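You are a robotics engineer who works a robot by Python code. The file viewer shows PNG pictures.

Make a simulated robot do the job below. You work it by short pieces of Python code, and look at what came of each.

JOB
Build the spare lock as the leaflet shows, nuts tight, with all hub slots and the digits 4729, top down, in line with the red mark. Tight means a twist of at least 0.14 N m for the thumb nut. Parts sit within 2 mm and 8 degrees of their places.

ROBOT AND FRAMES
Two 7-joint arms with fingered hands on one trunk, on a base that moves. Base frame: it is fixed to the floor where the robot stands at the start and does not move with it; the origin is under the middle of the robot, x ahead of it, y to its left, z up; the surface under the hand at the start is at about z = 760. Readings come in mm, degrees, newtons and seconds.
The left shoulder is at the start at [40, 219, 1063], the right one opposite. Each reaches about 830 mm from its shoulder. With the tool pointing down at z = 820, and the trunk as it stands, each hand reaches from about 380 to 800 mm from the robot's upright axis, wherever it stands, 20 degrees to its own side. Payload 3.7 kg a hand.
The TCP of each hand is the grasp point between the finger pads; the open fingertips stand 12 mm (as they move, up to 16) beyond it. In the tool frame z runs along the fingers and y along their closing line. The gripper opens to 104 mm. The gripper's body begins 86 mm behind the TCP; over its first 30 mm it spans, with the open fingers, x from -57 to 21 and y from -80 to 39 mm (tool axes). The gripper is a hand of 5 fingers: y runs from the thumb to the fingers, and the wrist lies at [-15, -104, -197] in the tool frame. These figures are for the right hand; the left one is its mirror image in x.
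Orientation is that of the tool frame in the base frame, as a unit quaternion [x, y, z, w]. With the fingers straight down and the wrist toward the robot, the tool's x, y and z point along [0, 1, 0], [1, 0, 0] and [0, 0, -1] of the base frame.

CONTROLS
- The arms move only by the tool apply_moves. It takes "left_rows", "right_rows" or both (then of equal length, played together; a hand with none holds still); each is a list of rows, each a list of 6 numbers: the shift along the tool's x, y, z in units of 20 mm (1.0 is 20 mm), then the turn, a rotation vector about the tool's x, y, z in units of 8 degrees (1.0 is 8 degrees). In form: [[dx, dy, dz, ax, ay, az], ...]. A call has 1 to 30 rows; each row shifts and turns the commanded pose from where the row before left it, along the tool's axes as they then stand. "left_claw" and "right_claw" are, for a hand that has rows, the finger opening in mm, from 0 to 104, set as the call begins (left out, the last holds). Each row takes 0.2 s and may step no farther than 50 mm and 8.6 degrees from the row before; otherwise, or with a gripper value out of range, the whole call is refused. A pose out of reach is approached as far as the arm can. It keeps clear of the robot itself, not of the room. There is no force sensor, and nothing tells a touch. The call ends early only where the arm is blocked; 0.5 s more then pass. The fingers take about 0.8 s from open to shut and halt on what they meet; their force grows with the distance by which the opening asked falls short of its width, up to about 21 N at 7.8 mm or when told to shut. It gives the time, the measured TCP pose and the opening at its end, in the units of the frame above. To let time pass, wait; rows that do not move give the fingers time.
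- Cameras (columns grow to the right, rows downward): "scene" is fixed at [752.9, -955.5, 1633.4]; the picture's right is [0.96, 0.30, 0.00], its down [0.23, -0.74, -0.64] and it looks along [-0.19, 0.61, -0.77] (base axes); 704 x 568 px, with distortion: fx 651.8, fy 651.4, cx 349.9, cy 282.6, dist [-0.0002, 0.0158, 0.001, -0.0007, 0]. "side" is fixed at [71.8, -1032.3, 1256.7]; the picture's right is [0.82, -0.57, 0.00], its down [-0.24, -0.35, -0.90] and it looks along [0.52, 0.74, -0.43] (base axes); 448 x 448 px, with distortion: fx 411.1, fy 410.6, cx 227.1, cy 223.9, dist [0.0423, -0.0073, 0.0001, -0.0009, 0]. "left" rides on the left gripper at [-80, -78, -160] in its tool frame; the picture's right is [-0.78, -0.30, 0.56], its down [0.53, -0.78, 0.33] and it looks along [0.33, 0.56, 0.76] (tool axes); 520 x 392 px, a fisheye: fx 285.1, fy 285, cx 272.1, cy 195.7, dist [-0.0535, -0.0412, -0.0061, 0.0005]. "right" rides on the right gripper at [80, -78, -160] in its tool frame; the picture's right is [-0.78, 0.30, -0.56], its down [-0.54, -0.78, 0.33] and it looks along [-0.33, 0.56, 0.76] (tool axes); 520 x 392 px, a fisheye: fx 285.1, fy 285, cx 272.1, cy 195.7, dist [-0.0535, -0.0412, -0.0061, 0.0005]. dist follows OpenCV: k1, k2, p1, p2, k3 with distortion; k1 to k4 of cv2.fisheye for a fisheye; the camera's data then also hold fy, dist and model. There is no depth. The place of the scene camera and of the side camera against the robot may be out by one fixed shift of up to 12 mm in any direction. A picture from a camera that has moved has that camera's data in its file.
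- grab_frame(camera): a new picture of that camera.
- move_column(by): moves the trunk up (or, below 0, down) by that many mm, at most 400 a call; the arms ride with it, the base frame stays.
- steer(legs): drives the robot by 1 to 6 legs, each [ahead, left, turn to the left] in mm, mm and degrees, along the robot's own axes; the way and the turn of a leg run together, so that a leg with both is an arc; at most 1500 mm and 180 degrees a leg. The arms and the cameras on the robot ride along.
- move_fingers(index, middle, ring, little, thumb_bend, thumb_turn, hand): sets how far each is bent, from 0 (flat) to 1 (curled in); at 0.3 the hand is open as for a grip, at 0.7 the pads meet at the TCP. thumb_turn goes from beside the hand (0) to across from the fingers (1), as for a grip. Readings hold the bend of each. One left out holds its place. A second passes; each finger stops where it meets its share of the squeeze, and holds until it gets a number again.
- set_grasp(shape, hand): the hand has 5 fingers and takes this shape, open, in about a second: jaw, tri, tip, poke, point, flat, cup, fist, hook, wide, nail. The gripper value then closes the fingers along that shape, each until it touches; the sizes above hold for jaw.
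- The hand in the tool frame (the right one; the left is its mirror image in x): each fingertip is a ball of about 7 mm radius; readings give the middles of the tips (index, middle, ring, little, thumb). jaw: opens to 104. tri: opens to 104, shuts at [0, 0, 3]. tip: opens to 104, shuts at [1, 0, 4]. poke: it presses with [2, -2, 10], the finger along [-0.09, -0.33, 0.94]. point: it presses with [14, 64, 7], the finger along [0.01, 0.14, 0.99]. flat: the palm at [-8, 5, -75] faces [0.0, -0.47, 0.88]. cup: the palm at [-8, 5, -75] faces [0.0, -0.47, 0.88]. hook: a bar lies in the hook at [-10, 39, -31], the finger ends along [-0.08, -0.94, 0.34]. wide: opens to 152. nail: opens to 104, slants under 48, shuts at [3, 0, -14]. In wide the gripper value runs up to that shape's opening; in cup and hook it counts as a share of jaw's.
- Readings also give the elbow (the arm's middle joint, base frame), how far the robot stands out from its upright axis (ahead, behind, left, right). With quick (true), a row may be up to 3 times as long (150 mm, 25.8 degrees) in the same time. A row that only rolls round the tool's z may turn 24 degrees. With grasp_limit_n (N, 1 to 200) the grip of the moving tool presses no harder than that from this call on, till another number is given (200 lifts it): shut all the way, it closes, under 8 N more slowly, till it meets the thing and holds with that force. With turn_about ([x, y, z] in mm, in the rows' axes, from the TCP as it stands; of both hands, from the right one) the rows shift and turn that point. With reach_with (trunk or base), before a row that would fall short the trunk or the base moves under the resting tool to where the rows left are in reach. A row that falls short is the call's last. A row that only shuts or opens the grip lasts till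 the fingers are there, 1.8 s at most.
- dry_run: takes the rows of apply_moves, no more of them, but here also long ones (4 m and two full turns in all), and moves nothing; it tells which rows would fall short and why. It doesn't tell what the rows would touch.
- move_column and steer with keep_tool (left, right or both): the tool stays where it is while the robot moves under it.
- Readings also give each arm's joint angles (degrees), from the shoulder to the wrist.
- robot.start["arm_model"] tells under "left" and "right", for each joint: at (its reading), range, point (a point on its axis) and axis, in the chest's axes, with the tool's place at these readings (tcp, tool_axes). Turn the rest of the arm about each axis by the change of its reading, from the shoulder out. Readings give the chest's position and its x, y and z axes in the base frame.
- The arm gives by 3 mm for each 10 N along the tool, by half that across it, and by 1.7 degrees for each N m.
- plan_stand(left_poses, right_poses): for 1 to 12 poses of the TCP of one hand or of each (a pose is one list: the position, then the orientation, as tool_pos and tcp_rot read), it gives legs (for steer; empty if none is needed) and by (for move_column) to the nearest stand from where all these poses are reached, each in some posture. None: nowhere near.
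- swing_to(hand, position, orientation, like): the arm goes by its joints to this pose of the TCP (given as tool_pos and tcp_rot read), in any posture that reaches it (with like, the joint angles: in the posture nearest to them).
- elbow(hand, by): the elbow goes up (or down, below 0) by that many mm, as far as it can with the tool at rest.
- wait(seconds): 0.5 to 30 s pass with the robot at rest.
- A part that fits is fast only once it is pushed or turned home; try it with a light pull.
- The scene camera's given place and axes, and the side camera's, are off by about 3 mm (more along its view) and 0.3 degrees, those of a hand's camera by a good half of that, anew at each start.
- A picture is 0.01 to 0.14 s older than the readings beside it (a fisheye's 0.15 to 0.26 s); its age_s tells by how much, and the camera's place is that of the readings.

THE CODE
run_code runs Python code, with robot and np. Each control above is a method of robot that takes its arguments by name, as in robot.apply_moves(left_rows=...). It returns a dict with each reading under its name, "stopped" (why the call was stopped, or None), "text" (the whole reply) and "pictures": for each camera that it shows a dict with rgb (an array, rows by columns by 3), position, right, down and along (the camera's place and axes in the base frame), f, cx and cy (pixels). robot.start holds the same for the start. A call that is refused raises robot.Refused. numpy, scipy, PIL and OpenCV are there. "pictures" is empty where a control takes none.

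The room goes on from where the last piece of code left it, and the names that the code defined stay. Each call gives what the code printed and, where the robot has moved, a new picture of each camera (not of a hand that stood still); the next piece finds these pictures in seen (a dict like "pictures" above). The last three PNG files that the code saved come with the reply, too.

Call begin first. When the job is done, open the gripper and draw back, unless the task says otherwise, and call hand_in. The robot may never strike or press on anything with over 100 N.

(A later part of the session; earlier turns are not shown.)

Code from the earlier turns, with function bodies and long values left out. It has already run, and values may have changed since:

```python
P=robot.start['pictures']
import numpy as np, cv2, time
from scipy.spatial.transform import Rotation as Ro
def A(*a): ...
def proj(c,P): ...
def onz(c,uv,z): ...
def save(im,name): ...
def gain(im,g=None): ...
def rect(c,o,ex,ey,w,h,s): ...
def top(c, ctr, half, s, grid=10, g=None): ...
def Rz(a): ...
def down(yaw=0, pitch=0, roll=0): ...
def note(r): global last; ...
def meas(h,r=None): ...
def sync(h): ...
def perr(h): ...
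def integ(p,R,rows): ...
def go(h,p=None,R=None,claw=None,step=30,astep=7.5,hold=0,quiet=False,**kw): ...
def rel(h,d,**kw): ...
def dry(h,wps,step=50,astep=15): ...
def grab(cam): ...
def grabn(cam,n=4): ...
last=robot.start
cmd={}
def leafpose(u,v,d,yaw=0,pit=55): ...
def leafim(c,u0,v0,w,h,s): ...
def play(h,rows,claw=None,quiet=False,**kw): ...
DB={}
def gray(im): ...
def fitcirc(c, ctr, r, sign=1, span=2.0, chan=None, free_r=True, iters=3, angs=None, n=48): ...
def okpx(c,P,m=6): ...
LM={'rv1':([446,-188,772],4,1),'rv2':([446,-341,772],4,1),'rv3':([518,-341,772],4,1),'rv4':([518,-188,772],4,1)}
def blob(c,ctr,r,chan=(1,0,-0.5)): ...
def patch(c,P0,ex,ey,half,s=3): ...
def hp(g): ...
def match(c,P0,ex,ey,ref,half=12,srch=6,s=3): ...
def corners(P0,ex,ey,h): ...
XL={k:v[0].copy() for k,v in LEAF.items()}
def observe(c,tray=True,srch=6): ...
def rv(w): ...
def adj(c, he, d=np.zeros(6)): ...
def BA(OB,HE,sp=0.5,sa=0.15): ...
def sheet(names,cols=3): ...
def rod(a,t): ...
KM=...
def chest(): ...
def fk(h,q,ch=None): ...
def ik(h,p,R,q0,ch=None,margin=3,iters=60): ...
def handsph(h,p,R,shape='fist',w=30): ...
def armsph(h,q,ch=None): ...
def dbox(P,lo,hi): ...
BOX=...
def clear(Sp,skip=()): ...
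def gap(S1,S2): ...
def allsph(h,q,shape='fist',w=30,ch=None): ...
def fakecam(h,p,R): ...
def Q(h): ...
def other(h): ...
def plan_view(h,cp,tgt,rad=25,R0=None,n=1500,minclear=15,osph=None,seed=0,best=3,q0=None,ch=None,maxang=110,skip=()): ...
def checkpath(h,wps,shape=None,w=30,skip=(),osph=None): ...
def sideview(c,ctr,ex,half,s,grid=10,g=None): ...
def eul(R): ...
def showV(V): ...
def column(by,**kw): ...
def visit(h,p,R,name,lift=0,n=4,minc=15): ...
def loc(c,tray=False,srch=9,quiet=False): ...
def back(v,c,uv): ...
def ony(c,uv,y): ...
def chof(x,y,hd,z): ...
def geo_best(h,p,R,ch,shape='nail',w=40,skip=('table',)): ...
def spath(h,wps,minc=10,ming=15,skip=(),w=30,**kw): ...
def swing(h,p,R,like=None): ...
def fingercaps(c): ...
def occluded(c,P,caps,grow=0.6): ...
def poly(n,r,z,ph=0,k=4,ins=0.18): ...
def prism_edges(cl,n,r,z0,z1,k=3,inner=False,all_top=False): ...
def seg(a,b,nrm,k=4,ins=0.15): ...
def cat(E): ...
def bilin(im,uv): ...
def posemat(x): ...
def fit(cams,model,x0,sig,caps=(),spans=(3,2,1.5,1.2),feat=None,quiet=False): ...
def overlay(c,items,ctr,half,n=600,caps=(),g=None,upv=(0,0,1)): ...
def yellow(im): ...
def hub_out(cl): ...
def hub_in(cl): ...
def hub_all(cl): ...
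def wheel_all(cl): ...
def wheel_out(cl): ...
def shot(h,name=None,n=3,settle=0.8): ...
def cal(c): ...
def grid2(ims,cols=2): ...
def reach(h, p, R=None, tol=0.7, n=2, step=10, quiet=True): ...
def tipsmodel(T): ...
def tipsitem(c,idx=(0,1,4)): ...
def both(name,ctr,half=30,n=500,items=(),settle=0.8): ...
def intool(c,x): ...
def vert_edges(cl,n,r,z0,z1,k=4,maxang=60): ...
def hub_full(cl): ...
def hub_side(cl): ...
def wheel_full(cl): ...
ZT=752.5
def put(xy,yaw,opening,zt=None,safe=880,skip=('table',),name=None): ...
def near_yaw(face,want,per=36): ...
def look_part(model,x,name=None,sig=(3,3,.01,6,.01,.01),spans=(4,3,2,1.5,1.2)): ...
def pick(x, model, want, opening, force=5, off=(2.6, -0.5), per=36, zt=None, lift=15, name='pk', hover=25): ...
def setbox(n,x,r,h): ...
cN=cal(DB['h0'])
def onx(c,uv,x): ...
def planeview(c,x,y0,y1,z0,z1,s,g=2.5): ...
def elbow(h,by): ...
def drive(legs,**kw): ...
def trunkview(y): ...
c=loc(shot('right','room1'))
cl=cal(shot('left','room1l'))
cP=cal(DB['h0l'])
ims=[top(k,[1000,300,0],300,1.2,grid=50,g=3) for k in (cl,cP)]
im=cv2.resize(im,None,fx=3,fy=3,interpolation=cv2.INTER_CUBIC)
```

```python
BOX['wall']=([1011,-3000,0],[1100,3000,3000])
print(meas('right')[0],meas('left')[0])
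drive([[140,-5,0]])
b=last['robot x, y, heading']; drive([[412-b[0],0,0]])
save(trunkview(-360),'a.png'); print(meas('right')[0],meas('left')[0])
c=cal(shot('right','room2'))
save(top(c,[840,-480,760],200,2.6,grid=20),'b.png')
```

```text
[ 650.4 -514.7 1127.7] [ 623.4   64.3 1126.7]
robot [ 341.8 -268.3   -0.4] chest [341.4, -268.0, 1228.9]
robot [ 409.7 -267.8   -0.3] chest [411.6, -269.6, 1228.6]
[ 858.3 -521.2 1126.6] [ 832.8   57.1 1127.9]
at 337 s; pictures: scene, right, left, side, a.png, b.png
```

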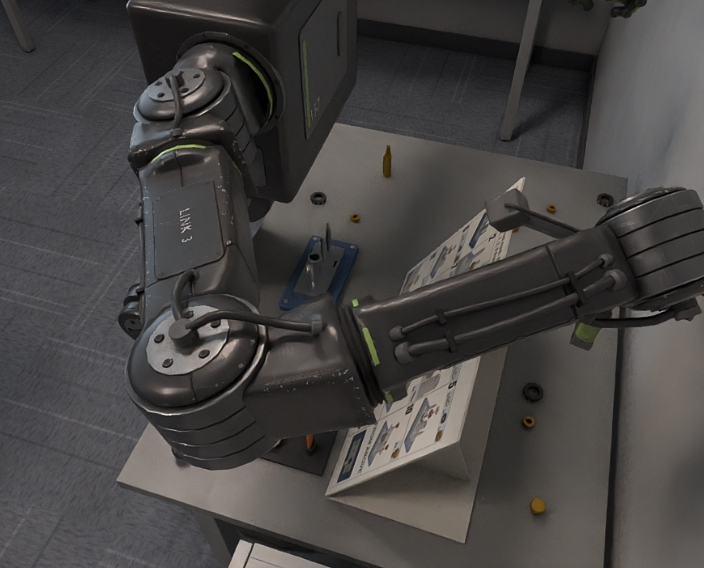

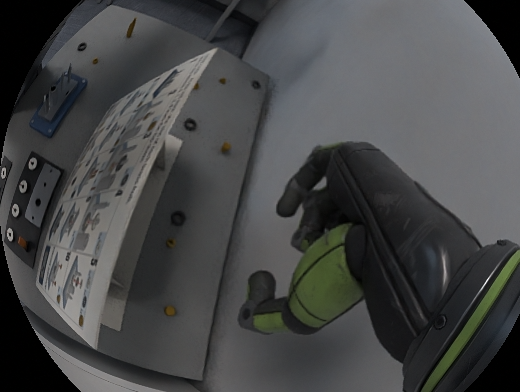

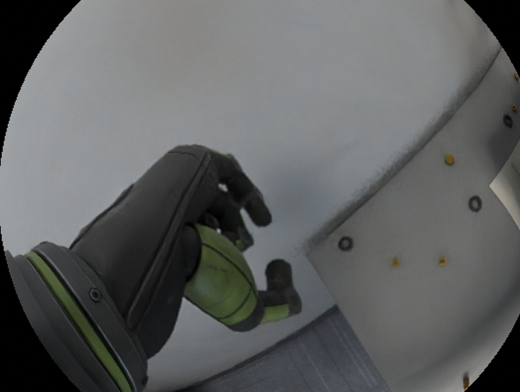

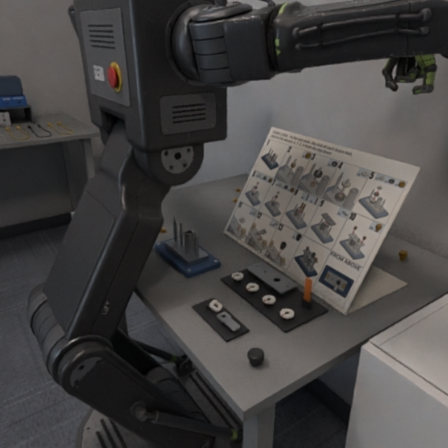

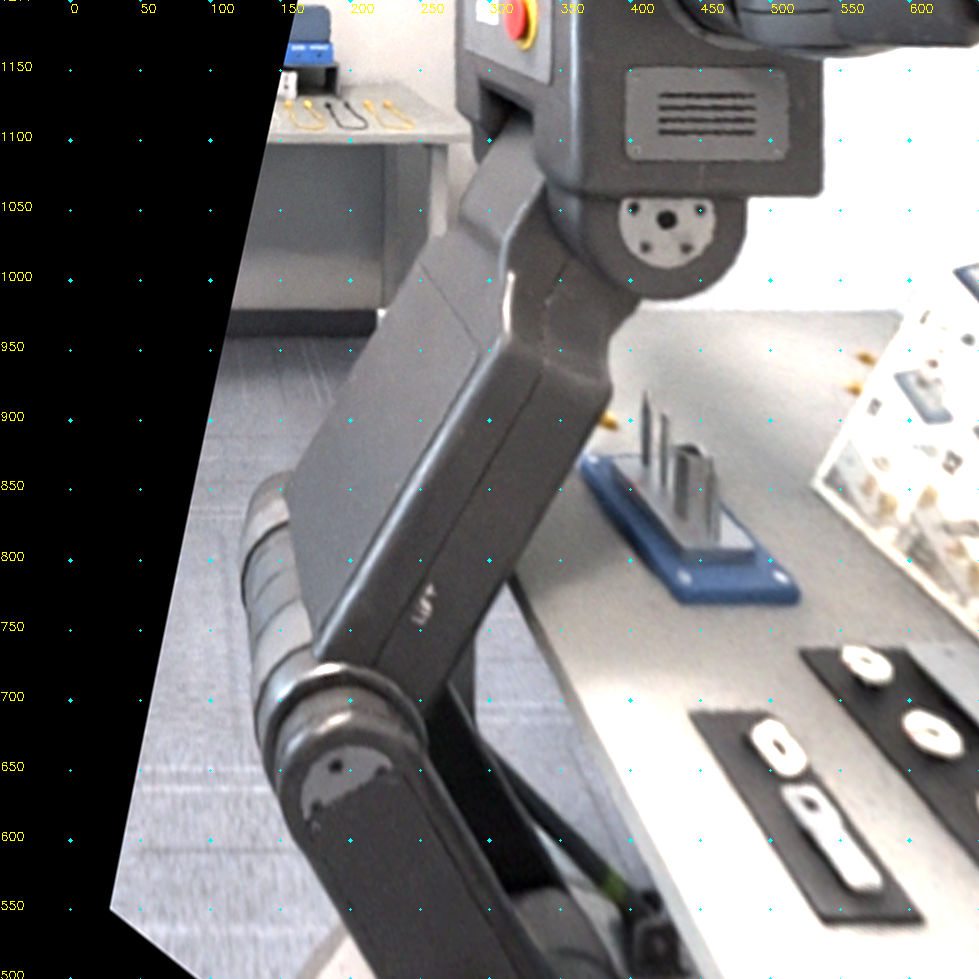

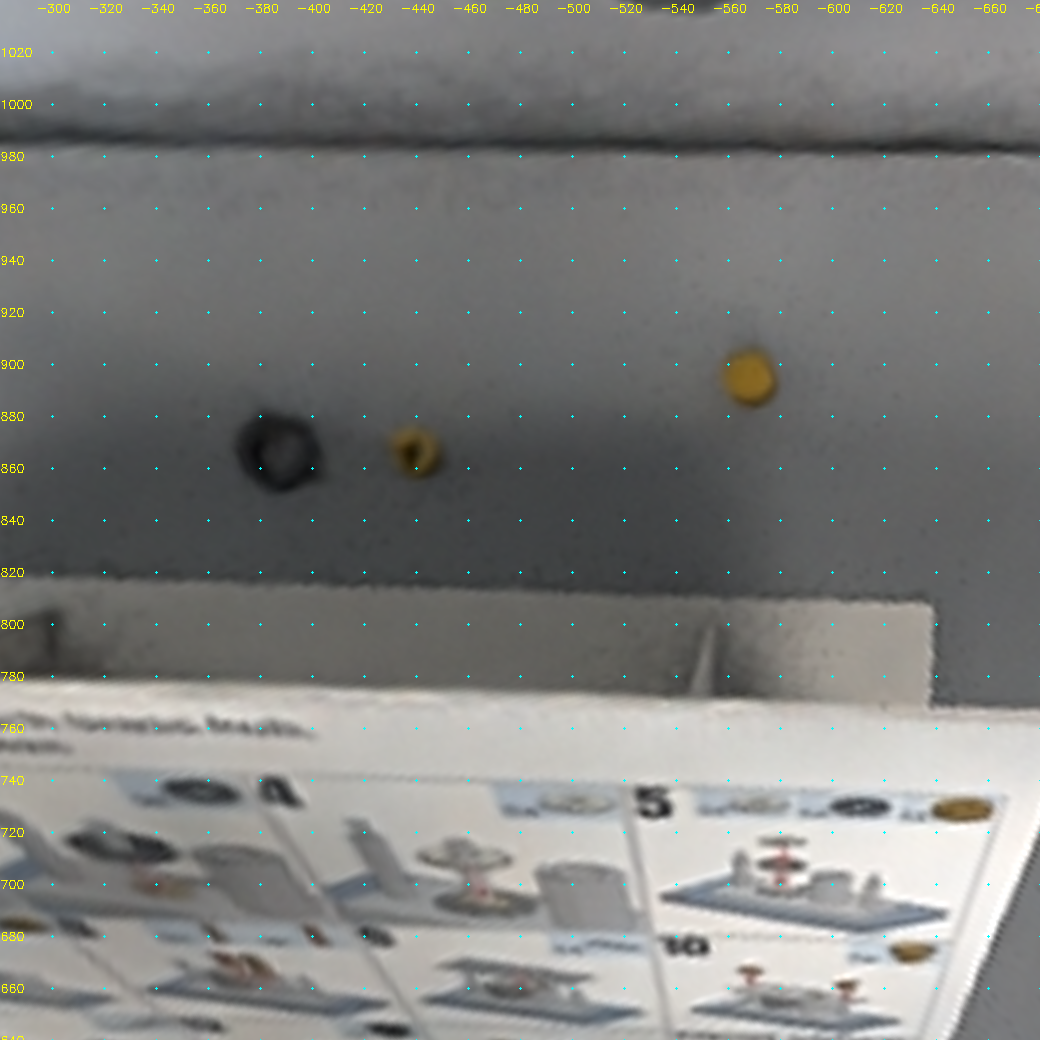

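```python
def armclear(h,skip=('table',),w=40): return clear(allsph(h,Q(h),last[h+'_shape'],w),skip)
def predict(h,p,R,skip,w=40):
    q=ik(h,A(p),R,Q(h),margin=0)
    return (-99,'ik') if q is None else clear(allsph(h,q,last[h+'_shape'],w),skip)
def guarded(h,p,R=None,seg_=40,aseg=15,minc=14,skip=('table',),w=40,step=14,up=True):
    p0,R0=cmd[h]; p=A(p); R=R0 if R is None else R; wv=Ro.from_matrix(R0.T@R).as_rotvec(degrees=True)
    n=int(max(1,np.ceil(np.linalg.norm(p-p0)/seg_),np.ceil(np.linalg.norm(wv)/aseg)))
    for k in range(1,n+1):
        pk=p0+(p-p0)*k/n; Rk=R0@rv(wv*k/n); pr=predict(h,pk,Rk,skip,w)
        if up and pr[0]<minc+25 and pr[1] in('leaf','ik'):
            e0=A(last[h+'_elbow']); note(robot.elbow(hand=h,by=120)); pr=predict(h,pk,Rk,skip,w)
        t=dry(h,[(pk,Rk)])
        if pr[0]<minc or not t.startswith('every'): raise RuntimeError('guard %s %s %s'%(pk,pr,t[:250]))
        go(h,pk,Rk,step=step,quiet=True)
        print(meas(h)[0],'elbow',last[h+'_elbow'],'clear %.0f %s'%armclear(h,skip,w),'pred %.0f'%pr[0])
    print(Q(h))
BOX['strut']=([690,-560,760],[785,-295,860]); BOX['strutfoot']=([690,-560,760],[803,-295,790])
for yaw in (110,120,130):
    print(yaw,geo_best('right',A(866,-388,752),down(yaw),chest()))
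guarded('right',[868,-390,1080],down(120))
elbow('right',300)
```

```text
110 ((np.float64(23.81264615048751), 'leaf'), 0, array([ 765.72, -482.96, 1201.4 ]), np.float64(54.227565692201814))
120 ((np.float64(25.8941891089639), 'leaf'), 0, array([ 764.42, -476.52, 1190.62]), np.float64(60.28889751379327))
130 ((np.float64(14.659421945815211), 'wall'), -30, array([ 752.01, -414.27, 1166.16]), np.float64(74.51421015236785))
[ 860.  -487.7 1112.7] elbow [628.2, -747.5, 1260.4] clear 83 wall pred 84
[ 863.9 -454.7 1102.4] elbow [659.2, -726.5, 1256.2] clear 62 wall pred 63
[ 864.8 -421.3 1091. ] elbow [683.7, -696.4, 1254.0] clear 44 wall pred 44
[ 867.3 -388.7 1081.6] elbow [714.0, -661.7, 1246.2] clear 24 wall pred 26
[ 94.4  36.7 -87.1  81.8 128.6 -86.1 -74.5]
right elbow None [ 122.3   27.5 -134.8   82.1  163.8  -70.   -98. ] [697.2, -622.2, 1372.3] [0.8 0.7 0.6]
at 342 s; pictures: scene, right, side
```

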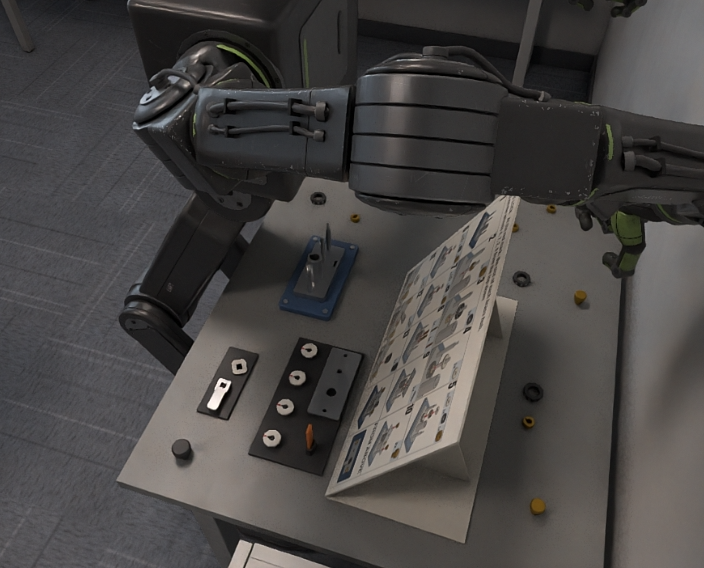

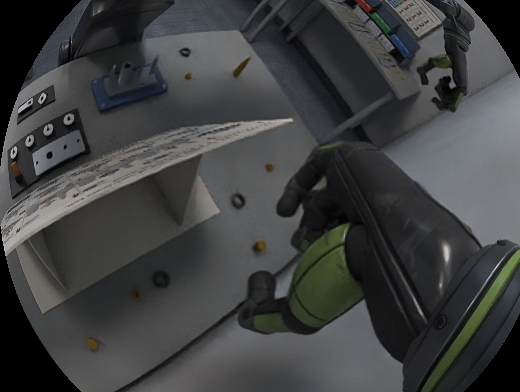

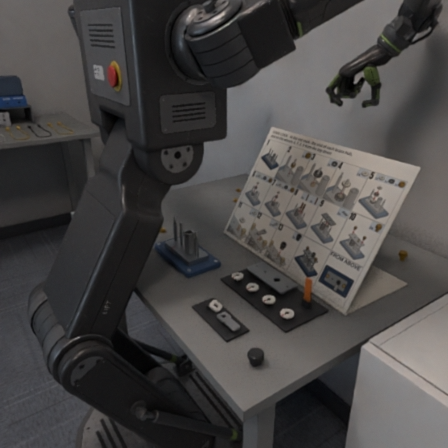

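```python
def nullwalk(h,p,R,q,ch,n=40):
    out=[q]
    for sg in (1,-1):
        k=q.copy(); prev=None
        for i in range(n):
            pp,RR,pts,axs=fk(h,k,ch); J=np.vstack([np.cross(axs,pp-pts).T/200,axs.T]); v=np.linalg.svd(J)[2][-1]
            if prev is None: v=v*sg*np.sign(v[2])
            elif v@prev<0: v=-v
            prev=v; k2=k+v*8
            if ((k2<KM[h]['rng'][:,0]+1)|(k2>KM[h]['rng'][:,1]-1)).any(): break
            k=ik(h,p,R,k2,ch,margin=1)
            if k is None: break
            out.append(k)
    return out
def bestq(h,p,R,ch,q0,skip=('table',)):
    q=ik(h,A(p),R,q0,ch,margin=1)
    if q is None: return None
    return max(((clear(armsph(h,k,ch),skip),k) for k in nullwalk(h,A(p),R,q,ch)),key=lambda o:o[0][0])
for st in ((411,-269,0),(380,-269,20),(350,-269,35),(380,-220,20),(411,-220,0),(411,-320,0),(380,-320,20)):
    s=''
    for nm,p,yaws in (('rD',[866,-388,752],(100,120)),('hD',[866,-440,752],(100,120)),('n2',[895,-568,765],(80,100))):
        for yaw in yaws:
            o=bestq('right',p,down(yaw),chof(*st,1228),A(90,30,-120,60,130,-50,-60))
            s+=' %s%d:%s'%(nm,yaw,'-' if o is None else '%.0f[%d %d]'%(o[0][0],o[1][2],o[1][4]))
    print(st,s)
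```

```text
(411, -269, 0)  rD100:-3[-132 159] rD120:6[-134 159] hD100:-7[-133 160] hD120:4[-135 159] n280:-1[-127 161] n2100:-1[-128 160]
(380, -269, 20)  rD100:12[-134 161] rD120:29[-135 160] hD100:4[-130 158] hD120:25[-137 161] n280:6[-121 163] n2100:14[-121 159]
(350, -269, 35)  rD100:12[-127 160] rD120:34[-134 160] hD100:7[-125 162] hD120:28[-131 159] n280:-0[-44 163] n2100:13[-96 162]
(380, -220, 20)  rD100:3[-130 158] rD120:25[-137 160] hD100:-1[-131 161] hD120:21[-138 162] n280:-11[-110 161] n2100:-1[-116 159]
(411, -220, 0)  rD100:-8[-133 160] rD120:3[-135 159] hD100:-12[-133 161] hD120:-0[-135 159] n280:-19[-121 159] n2100:-18[-122 157]
(411, -320, 0)  rD100:-0[-132 158] rD120:7[-133 159] hD100:-2[-132 159] hD120:7[-134 159] n280:16[-127 158] n2100:17[-128 158]
(380, -320, 20)  rD100:17[-133 159] rD120:32[-134 160] hD100:12[-134 161] hD120:29[-135 160] n280:23[-125 161] n2100:30[-126 159]
at 342 s; pictures: none, as the robot has not moved
```

```python
for st in ((411,-269,0),(385,-269,20),(385,-300,20),(400,-290,10)):
    s=''
    for nm,p,yaws in (('rD',[866,-388,752],(100,120)),('hD',[866,-440,752],(100,120)),('n2',[895,-568,765],(80,100))):
        for yaw in yaws:
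            o=bestq('right',p,down(yaw),chof(*st,1228),A(90,30,-120,60,-50,50,120))
            s+=' %s%d:%s'%(nm,yaw,'-' if o is None else '%.0f%s'%(o[0][0],o[1].round().astype(int)))
    print(st,s)
```

```text
(411, -269, 0)  rD100:4[  84   21 -144   68   -3   35   64] rD120:13[  81   15 -143   56   -9   52   55] hD100:1[  84   26 -145   67   -2   39   59] hD120:12[  81   20 -144   56  -10   55   51] n280:3[  84   39 -146   60    3   43   60] n2100:7[  79   33 -144   46   -3   61   51]
(385, -269, 20)  rD100:21[  85   47 -145   81   -3   28   60] rD120:39[  84   42 -145   72  -10   43   53] hD100:14[  84   54 -144   79   -6   33   57] hD120:32[  83   49 -142   70  -14   47   50] n280:13[  83   67 -143   70    0   39   58] n2100:26[  81   60 -144   60   -4   54   47]
(385, -300, 20)  rD100:23[  85   44 -144   81   -3   26   63] rD120:41[  84   38 -144   72   -9   41   56] hD100:17[  84   51 -142   80   -7   30   61] hD120:38[  84   44 -146   72   -9   45   51] n280:21[  84   66 -141   74   -3   35   61] n2100:32[  82   59 -143   64   -6   50   51]
(400, -290, 10)  rD100:16[  85   32 -143   75   -4   29   65] rD120:29[  83   26 -143   65  -10   45   56] hD100:12[  85   37 -145   75   -3   33   59] hD120:27[  83   32 -144   65  -10   48   52] n280:16[  84   53 -142   69   -2   37   62] n2100:26[  83   46 -145   58   -3   53   51]
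at 342 s; pictures: none, as the robot has not moved
```

```python
guarded('right',[850,-520,1120],down(100),up=False)
def ncof(h,off=(2.6,-0.5)): return A(off[0]*(1 if h=='right' else -1),off[1],0)
def look_part(h,model,x,name=None,sig=(3,3,.01,4,.01,.01),spans=(4,3,2,1.5,1.2)):
    c=cal(shot(h,name)); x=fit([c],model,x,sig,caps=fingercaps(c),spans=spans); return c,x
def pick(h,x,model,yaw,force=5,off=(2.6,-0.5),zt=None,lift=15,name='pk',hover=25,close=True,R=None,maxres=0.85):
    zt=ZT if zt is None else zt; x=A(x); off=ncof(h,off); R=down(yaw) if R is None else R
    reach(h,A(*x[:2],zt+hover)-R@off,R,n=0)
    c,x=look_part(h,model,x,name+'0')
    reach(h,A(*x[:2],zt+10)-R@off,R,n=0,step=6); os_=[perr(h)[0][2]]
    c,x=look_part(h,model,x,name+'1',spans=(3,2,1.5,1.2)); e=x[:3]-(c['tool'][0]+c['tool'][1]@off); e[2]=0
    rel(h,e+A(0,0,zt+3-c['tool'][0][2]),step=4,quiet=True)
    c,x=look_part(h,model,x,name+'2',spans=(3,2,1.5,1.2)); os_.append(perr(h)[0][2]); e=x[:3]-(c['tool'][0]+c['tool'][1]@off); e[2]=0
    print('last miss',e,'yaw',yaw,'part',x[3]); ims=[overlay(c,[(model,x)],x[:3]+A(0,0,4),30,450,fingercaps(c))]
    if np.linalg.norm(e)>3 or fit.res>maxres: save(ims[0],'a.png'); raise RuntimeError('check')
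    go(h,A(*(cmd[h][0]+0.7*e)[:2],zt-np.mean(os_)-0.7),step=2,hold=1,quiet=True)
    go(h,claw=0,grasp_limit_n=force); note(robot.wait(seconds=0.6))
    rel(h,[0,0,lift],step=6,quiet=True)
    c=cal(shot(h,name+'3',settle=1.5)); print('width',last[h+'_width'],c['tips'][[0,4]].ravel())
    ims.append(overlay(c,[],c['tool'][0]+c['tool'][1]@(off+A(0,0,-12)),30,450)); save(np.hstack(ims),'a.png')
    return x
def put(h,xy,yaw,opening,zt=None,safe=880,skip=('table',),name=None,via=(),off=(2.6,-0.5)):
    R=down(yaw); zt=ZT if zt is None else zt; p=A(*xy,zt)-R@ncof(h,off); w0=last[h+'_width']
    spath(h,[(A(*cmd[h][0][:2],max(safe,cmd[h][0][2])),None)]+list(via)+[(A(*p[:2],safe),R),(p+A(0,0,25),R)],skip=skip,step=22,w=opening)
    if last[h+'_width']<w0-4: raise RuntimeError('lost?')
    reach(h,p+A(0,0,6),n=1); o=perr(h)[0][2]
    reach(h,p+A(0,0,3),n=0); o=(o+perr(h)[0][2])/2
    go(h,A(*cmd[h][0][:2],zt-o-0.3),step=2,hold=1)
    go(h,claw=opening,hold=2,quiet=True)
    rel(h,[0,0,30],step=8,quiet=True)
    return cal(shot(h,name))
BOX['chest']=([330,-400,1050],[545,-140,1400]); 
spath('left',[([850,20,900],down(-10))],w=26); print(Q('left'),last['left_elbow'])
c=cal(shot('left','far0'))
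spath('left',[([830,-20,820],down(-20))],w=26); print(Q('left'),last['left_elbow'])
c2=cal(shot('left','far1'))
FAR={'hubC':[792,-48],'hubB':[854,22],'ringB':[950,78],'ringC':[822,-170],'nut1':[922,-190]}
save(grid2([top(k,[*p,768],20,7,grid=10) for k in (c,c2) for p in FAR.values()],5),'a.png')
```

```text
[ 865.4 -423.  1089.6] elbow [676.4, -661.2, 1360.5] clear 38 wall pred 38
[ 859.6 -455.1 1099.8] elbow [656.0, -689.4, 1352.5] clear 49 wall pred 50
[ 854.  -486.9 1111.2] elbow [636.5, -719.0, 1342.2] clear 63 wall pred 63
[ 850.  -521.9 1118.8] elbow [611.4, -743.5, 1325.3] clear 78 wall pred 76
[ 123.3   55.7 -121.6   89.6  144.   -77.   -76.9]
clear 32 chest, gap 318; every row is in reach
left at [850.2  21.4 897. ] err [ 0.2  1.4 -3. ] [ 0.01  0.16 -0.14] w 25.0 t 349.4
[-63.1 117.4  28.  119.8  31.6 -33.2  82.3] [597.6, 226.2, 1283.2]
Traceback (most recent call last):
  File "code57", line 35, in <module>
    spath('left',[([830,-20,820],down(-20))],w=26); print(Q('left'),last['left_elbow'])
    ~~~~~^^^^^^^^^^^^^^^^^^^^^^^^^^^^^^^^^^^^^^^^^
  File "code32", line 5, in spath
    if 'every row' not in t or cl_<minc or gp<ming: raise RuntimeError('path refused: '+t)
                                                    ^^^^^^^^^^^^^^^^^^^^^^^^^^^^^^^^^^^^^^
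RuntimeError: path refused: clear 32 chest, gap 318; left hand would fall short: row 2 (row 2: joint 1, 2 at its end (1 is at the shoulder); short by 24.0 mm and 2.0 degrees; another posture of the arm reaches the last pose; with reach_with the robot looks for a place from which the rows are in reach)
at 350 s; pictures: scene, right, left, side
```

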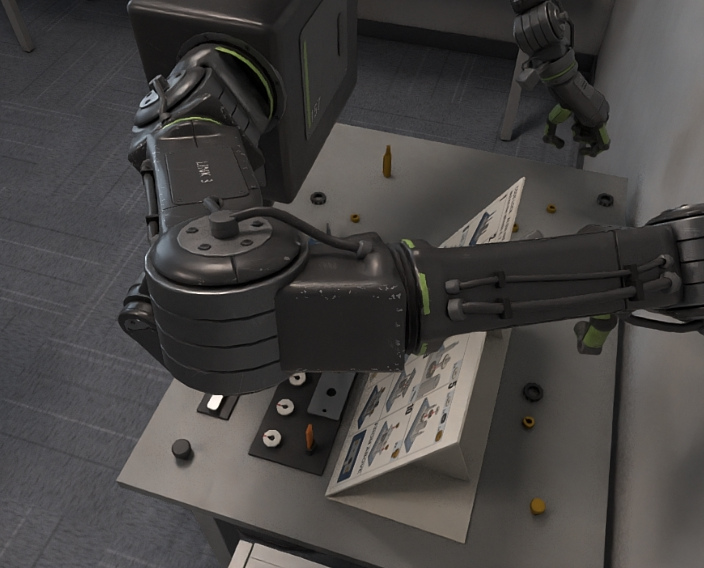

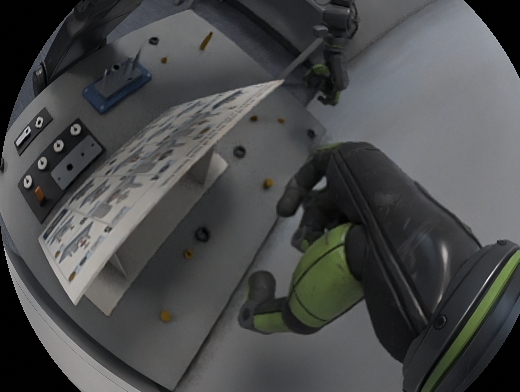

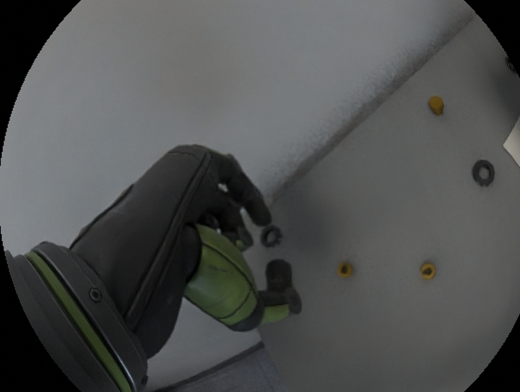

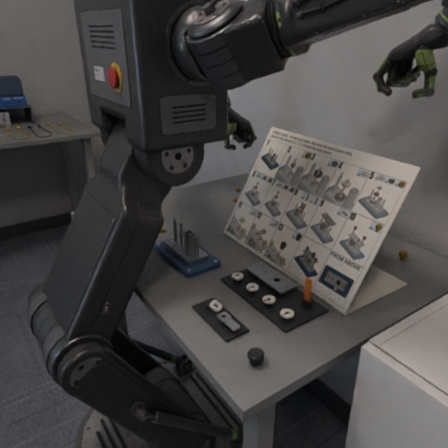

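```python
spath('left',[([800,200,1000],down(10)),([700,430,1000],down(30,15))],w=26); print(Q('left'),last['left_elbow'])
q=ik('left',A(720,380,950),down(20,15),[20,45,-20,95,40,-70,10]); print(q,fk('left',q)[2][3])
qs=[Q('left')+(q-Q('left'))*t for t in np.linspace(0,1,8)]
print([fk('left',k)[0].round().tolist() for k in qs], min(clear(allsph('left',k),('chest',)) for k in qs))
```

```text
clear 32 chest, gap 318; every row is in reach
left at [701.1 430.2 998. ] err [ 1.1  0.2 -2. ] [-0.24 -0.2  -0.2 ] w 25.0 t 354.7
[ 40.5 119.8 -82.7  96.8  43.1  -0.7  70.6] [362.6, 237.7, 1334.0]
[-47.97  48.93  58.54 100.34  69.46 -44.96  -6.92] [ 313.25  204.79 1087.84]
[[700.0, 432.0, 997.0], [804.0, 367.0, 989.0], [872.0, 294.0, 974.0], [906.0, 239.0, 962.0], [910.0, 221.0, 955.0], [885.0, 246.0, 948.0], [823.0, 305.0, 943.0], [720.0, 380.0, 950.0]] (np.float64(75.89012939289387), 'wall')
at 355 s; pictures: scene, left, side
```

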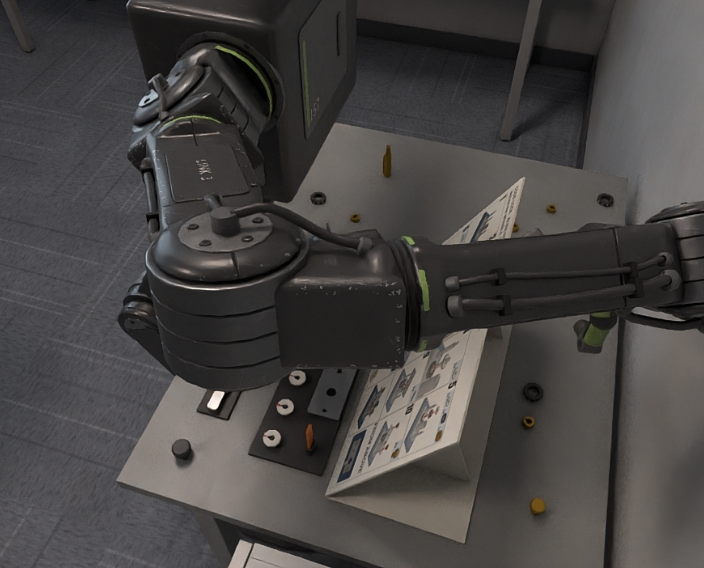

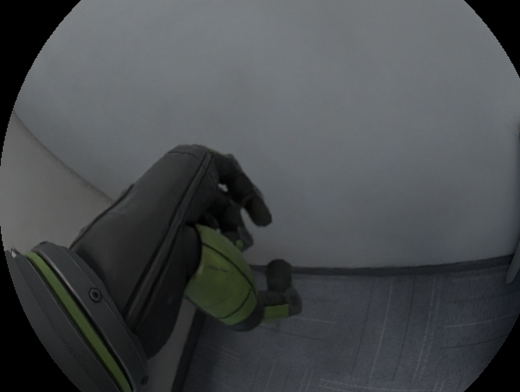

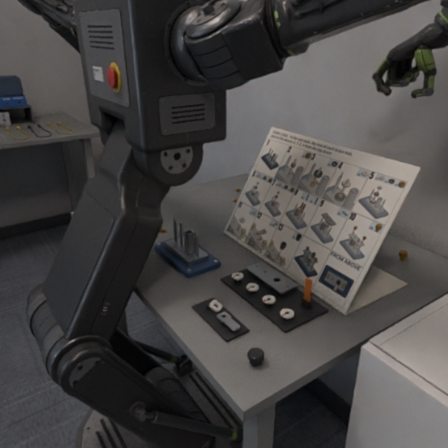

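```python
elbow('left',-350)
print(checkpath('left',[([800,150,950],down(10)),([830,-20,820],down(-20))],w=26,skip=('chest',)))
```

```text
left elbow None [ 140.   131.  -113.5   96.6   62.8  -57.3   -2.7] [329.9, 202.0, 1072.7] [ 1.  -0.5 -1.9]
clear 49 table, gap 318; every row is in reach
at 358 s; pictures: scene, side
```

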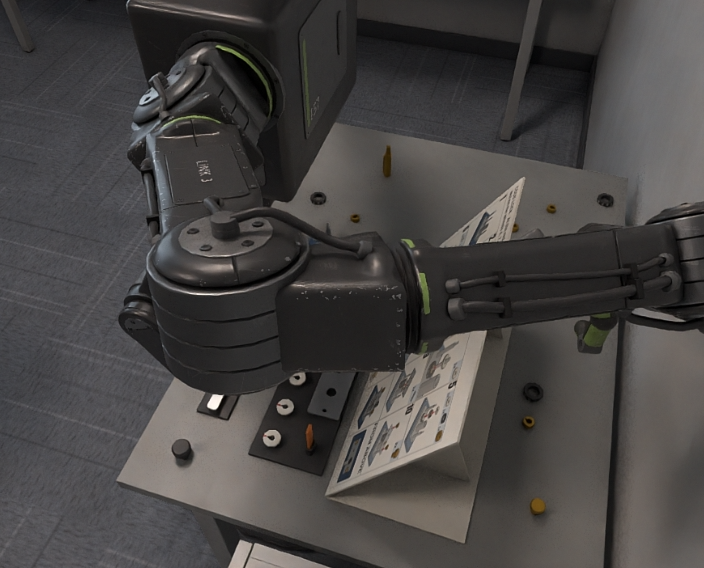

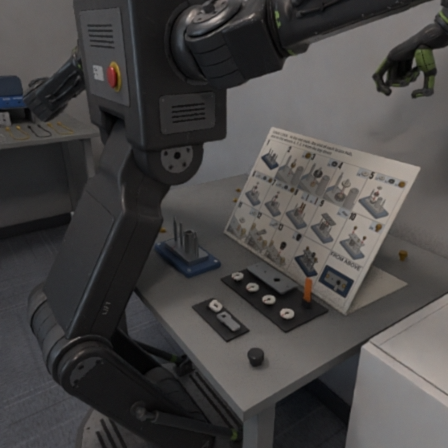

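```python
spath('left',[([620,480,1020],down(45,15))],w=26,skip=('chest',)); q0=Q('left'); print(q0)
q=ik('left',*cmd['left'],A(q0[0]-180,180-q0[1],q0[2]+180,*q0[3:])); print(q)
qs=[q0+(q-q0)*t for t in np.linspace(0,1,8)]
cl_=min(clear(allsph('left',k),('chest',)) for k in qs)
print([fk('left',k)[0].round().tolist() for k in qs],cl_)
if cl_[0]>100: swing('left',*cmd['left'],q)
print(checkpath('left',[([800,150,950],down(10)),([830,-20,820],down(-20))],w=26,skip=('chest',)))
```

```text
clear 250 table, gap 318; every row is in reach
left at [ 620.4  481.3 1018.8] err [ 0.4  1.3 -1.2] [-0.25 -0.14 -0.1 ] w 25.0 t 359.5
[ 136.8  135.1 -102.3   96.2   55.9  -62.2    3.4]
[-43.79  44.79  78.33  97.22  55.78 -62.73   3.04]
[[621.0, 482.0, 1017.0], [625.0, 520.0, 1199.0], [730.0, 470.0, 1312.0], [845.0, 385.0, 1323.0], [909.0, 327.0, 1263.0], [902.0, 330.0, 1168.0], [810.0, 394.0, 1067.0], [620.0, 480.0, 1020.0]] (np.float64(84.09373632258144), 'wall')
clear 49 table, gap 318; every row is in reach
at 360 s; pictures: scene, left, side
```

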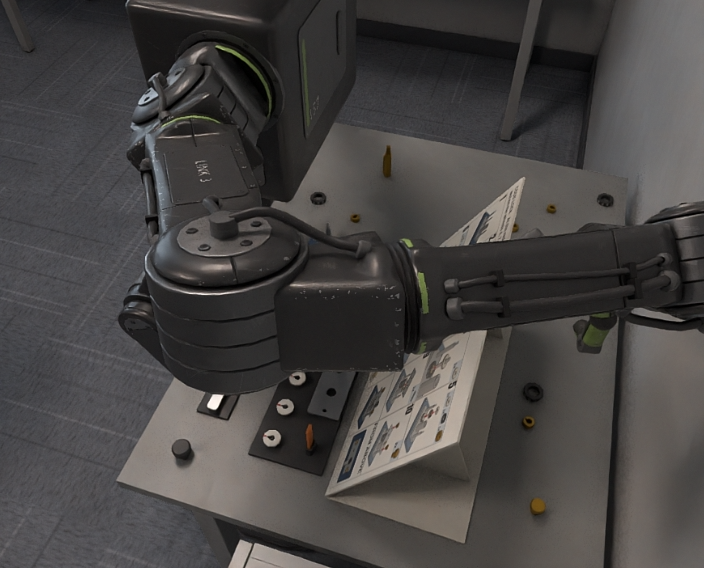

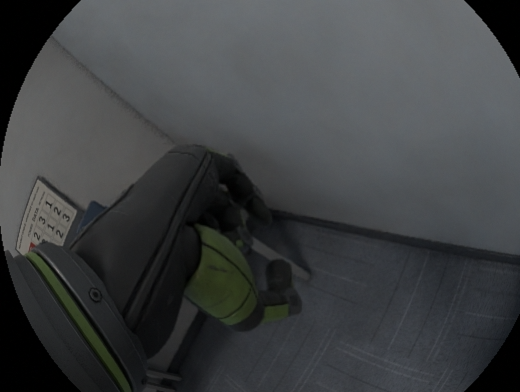

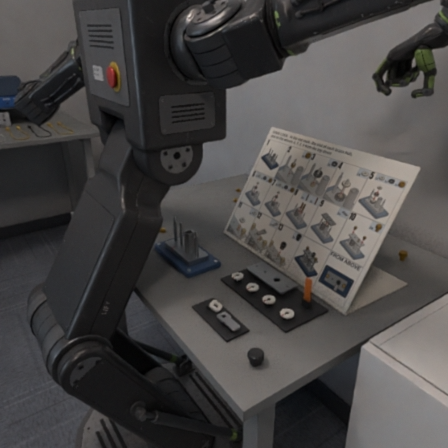

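```python
R=down(45,15); Wt=A(650,385,1050); p=Wt-R@A(15,-104.5,-197.3); print(p)
spath('left',[(p,R)],w=26,skip=('chest',)); print(Q('left'),last['left_elbow'])
elbow('left',1228-last['left_elbow'][2])
q0=Q('left'); cands=[]
for j1 in range(-40,120,20):
    q=ik('left',p,R,A(j1,70,q0[2]+q0[0]-j1,*q0[3:]))
    if q is None or q[1]>82: continue
    qs=[q0+(q-q0)*t for t in np.linspace(0,1,8)]
    cands.append((max(np.linalg.norm(fk('left',k)[0]-p) for k in qs),q))
for d,q in sorted(cands,key=lambda o:o[0]): print(round(d),q)
```

```text
[768.09 481.88 886.47]
clear 210 wall, gap 318; every row is in reach
left at [771.5 482.  884.5] err [ 3.41  0.12 -1.97] [-0.21 -0.03 -0.08] w 25.0 t 361.4
[ 162.3  126.6 -144.9   74.4   38.7  -41.4   18.7] [415.1, 209.8, 1051.6]
left elbow None [ 160.2  124.9 -146.1   74.5   39.4  -39.8   21.5] [412.3, 216.3, 1059.8] [ 1.81 -1.98 -1.47]
302 [-33.3   65.27  29.16  75.62  41.17 -32.05  38.49]
304 [-31.94  64.25  29.54  75.61  41.12 -32.88  36.72]
330 [-23.26  57.3   33.12  75.6   39.73 -38.6   25.26]
333 [-22.36  56.54  33.6   75.6   39.46 -39.22  24.08]
at 362 s; pictures: scene, left, side
```

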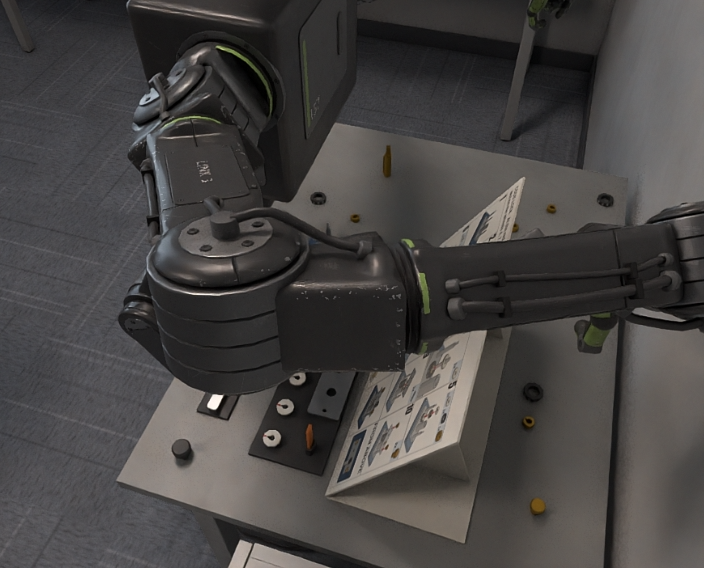

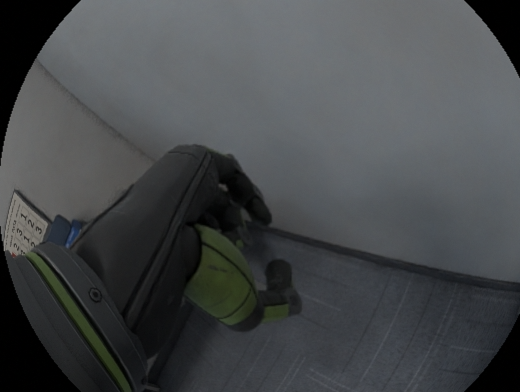

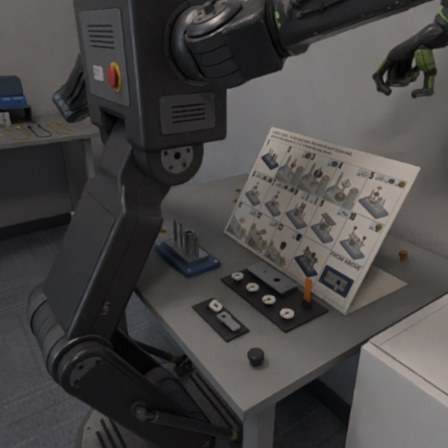

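```python
spath('left',[([640,430,1010],down(35,15))],w=26,skip=('chest',)); print(Q('left'),last['left_elbow'])
elbow('left',1228-last['left_elbow'][2])
p,R=cmd['left']; q0=Q('left'); cands=[]
for j1 in range(-60,120,20):
    q=ik('left',p,R,A(j1,70,q0[2]+q0[0]-j1,*q0[3:]))
    if q is None or q[1]>85: continue
    qs=[q0+(q-q0)*t for t in np.linspace(0,1,8)]
    cands.append((max(np.linalg.norm(fk('left',k)[0]-p) for k in qs),q))
cands.sort(key=lambda o:o[0])
for d,q in cands: print(round(d),q)
try: swing('left',p,R,cands[0][1])
except robot.Refused as e: print('refused',e)
```

```text
clear 222 wall, gap 318; every row is in reach
left at [ 640.5  428.6 1008.7] err [ 0.5 -1.4 -1.3] [-0.18 -0.14  0.08] w 25.0 t 364.0
[ 128.3  137.  -104.2  103.    64.9  -56.3    1.2] [282.5, 182.1, 1087.1]
left elbow None [  89.7  130.8 -100.1  103.    75.6  -28.7   15.8] [259.9, 204.8, 1226.6] [ 2.4 -1.5 -1.6]
372 [-62.41  45.14  76.61 103.58  67.76 -48.81   5.19]
373 [-60.21  44.76  76.44 103.57  67.09 -50.4    4.31]
373 [-59.17  44.58  76.37 103.58  66.76 -51.17   3.89]
374 [-56.44  44.11  76.19 103.55  65.91 -53.13   2.79]
left swung [ 639.6  431.7 1011. ] [-0.4  1.7  1. ] [-0.15 -0.11 -0.27] [-51.4, 43.2, 76.0, 102.8, 65.1, -56.9, 0.6] [284.3, 182.3, 1087.6]
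at 372 s; pictures: scene, left, side
```

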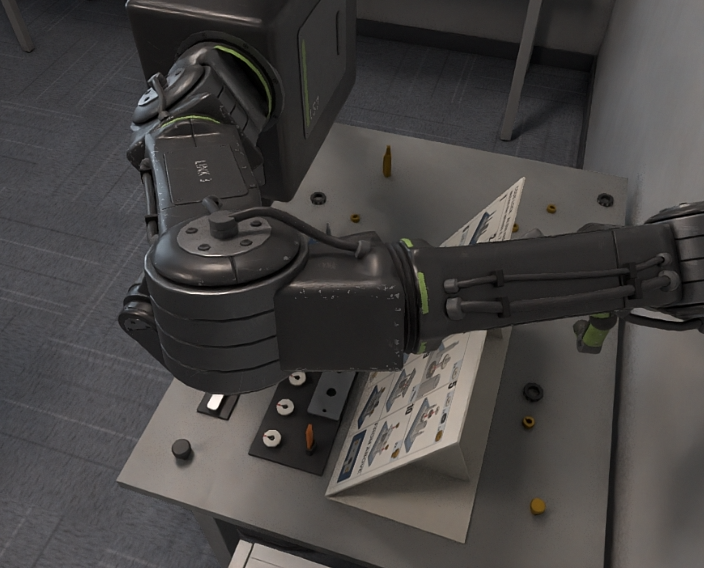

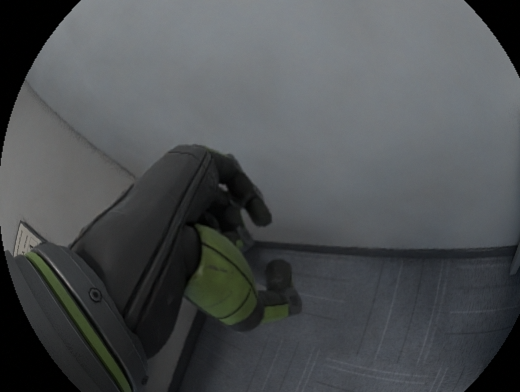

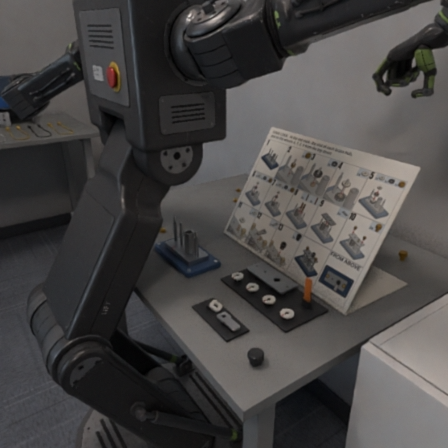

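```python
del BOX['chest']
spath('left',[([780,250,860],down(10,0)),([840,20,830],down(-10))],w=26); print(Q('left'),last['left_elbow'])
c=cal(shot('left','far1'))
spath('left',[([900,90,800],down(0))],w=26); print(Q('left'),last['left_elbow'])
c2=cal(shot('left','far2'))
FAR={'hubC':[792,-48],'hubB':[854,22],'ringB':[950,78],'ringC':[822,-170],'nut1':[922,-190]}
save(grid2([top(k,[*p,768],20,7,grid=10) for k in (c,c2) for p in FAR.values()],5),'a.png')
```

```text
clear 59 table, gap 318; every row is in reach
left at [841.1  21.7 830.6] err [1.1 1.7 0.6] [ 0.07 -0.09  0.02] w 25.0 t 376.5
[ -0.7  44.2 -12.  114.2  32.7 -63.   17.4] [469.9, 166.5, 997.5]
clear 29 table, gap 318; every row is in reach
left at [899.2  90.2 799.4] err [-0.8  0.2 -0.6] [-0.08  0.08 -0.16] w 25.0 t 378.6
[  7.9  41.5 -11.8  94.9  33.6 -57.5  14.6] [503.6, 158.6, 992.6]
at 379 s; pictures: scene, left, side, a.png
```

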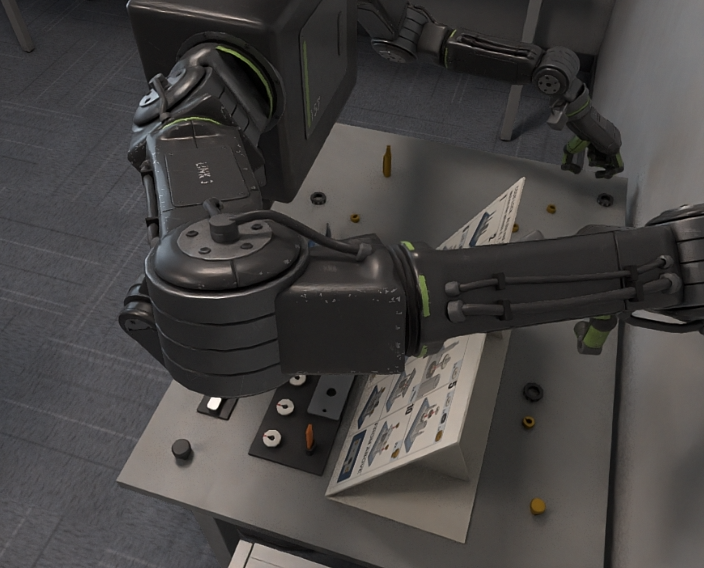

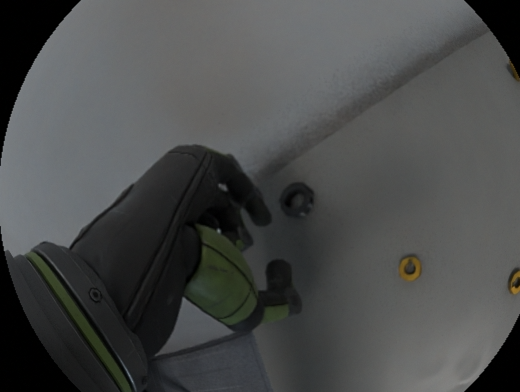

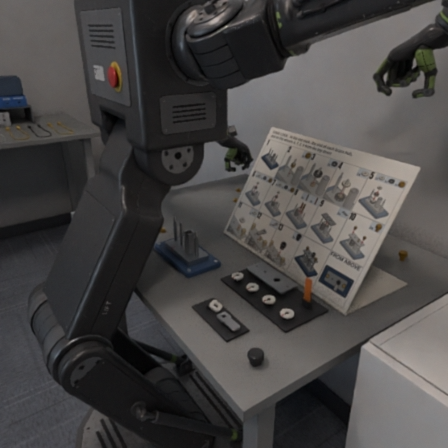

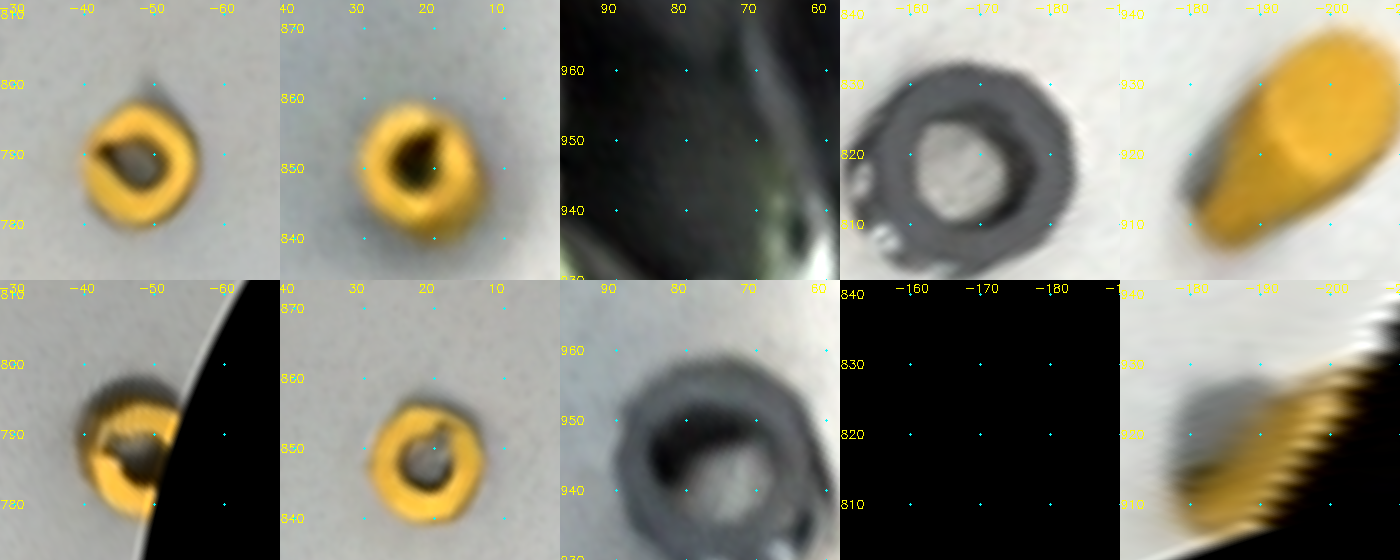

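```python
xC=fit([c],hub_all,[789,-48,760,72,0,0],[3,3,.01,6,.01,.01]); xB=fit([c2],hub_all,[848,21,760,-30,0,0],[3,3,.01,6,.01,.01])
yaw=near_yaw(xC[3],-36)
spath('left',[([850,30,830],None),([xC[0],xC[1],800],down(yaw))],w=26)
xC=pick('left',xC,hub_all,yaw)
rel_ang=xC[3]-yaw; print('rel',rel_ang)
```

```text
fit [788.6  -48.05 760.    70.37   0.    -0.  ] sd [0.1  0.09 0.01 1.81 0.01 0.01] res 0.57 n [65]
fit [847.77  21.25 760.   -29.31   0.    -0.  ] sd [0.09 0.08 0.01 1.74 0.01 0.01] res 0.55 n [63]
clear 29 table, gap 318; every row is in reach
left at [787.8 -46.4 800.9] err [-0.8   1.65  0.9 ] [-0.05 -0.15 -0.17] w 25.0 t 381.6
fit [788.32 -48.23 760.    67.67  -0.     0.  ] sd [0.1  0.09 0.01 2.15 0.01 0.01] res 0.58 n [61]
fit [788.02 -48.29 760.    67.39  -0.     0.  ] sd [0.11 0.08 0.01 2.23 0.01 0.01] res 0.67 n [64]
fit [788.06 -48.65 760.    65.29  -0.     0.  ] sd [0.1  0.08 0.01 1.84 0.01 0.01] res 0.59 n [59]
last miss [0.25 1.   0.  ] yaw -37.62602700065699 part 65.29412518699851
left at [789.1 -47.1 753.1] err [-1.4  -0.42  1.25] [-0.36 -0.31  0.09] w 16.1 t 389.6
width 11.9 [ -2.6  12.6 -14.3  -1.6 -13.8 -14.6]
rel 102.9201521876555
at 393 s; pictures: scene, left, side, a.png
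```

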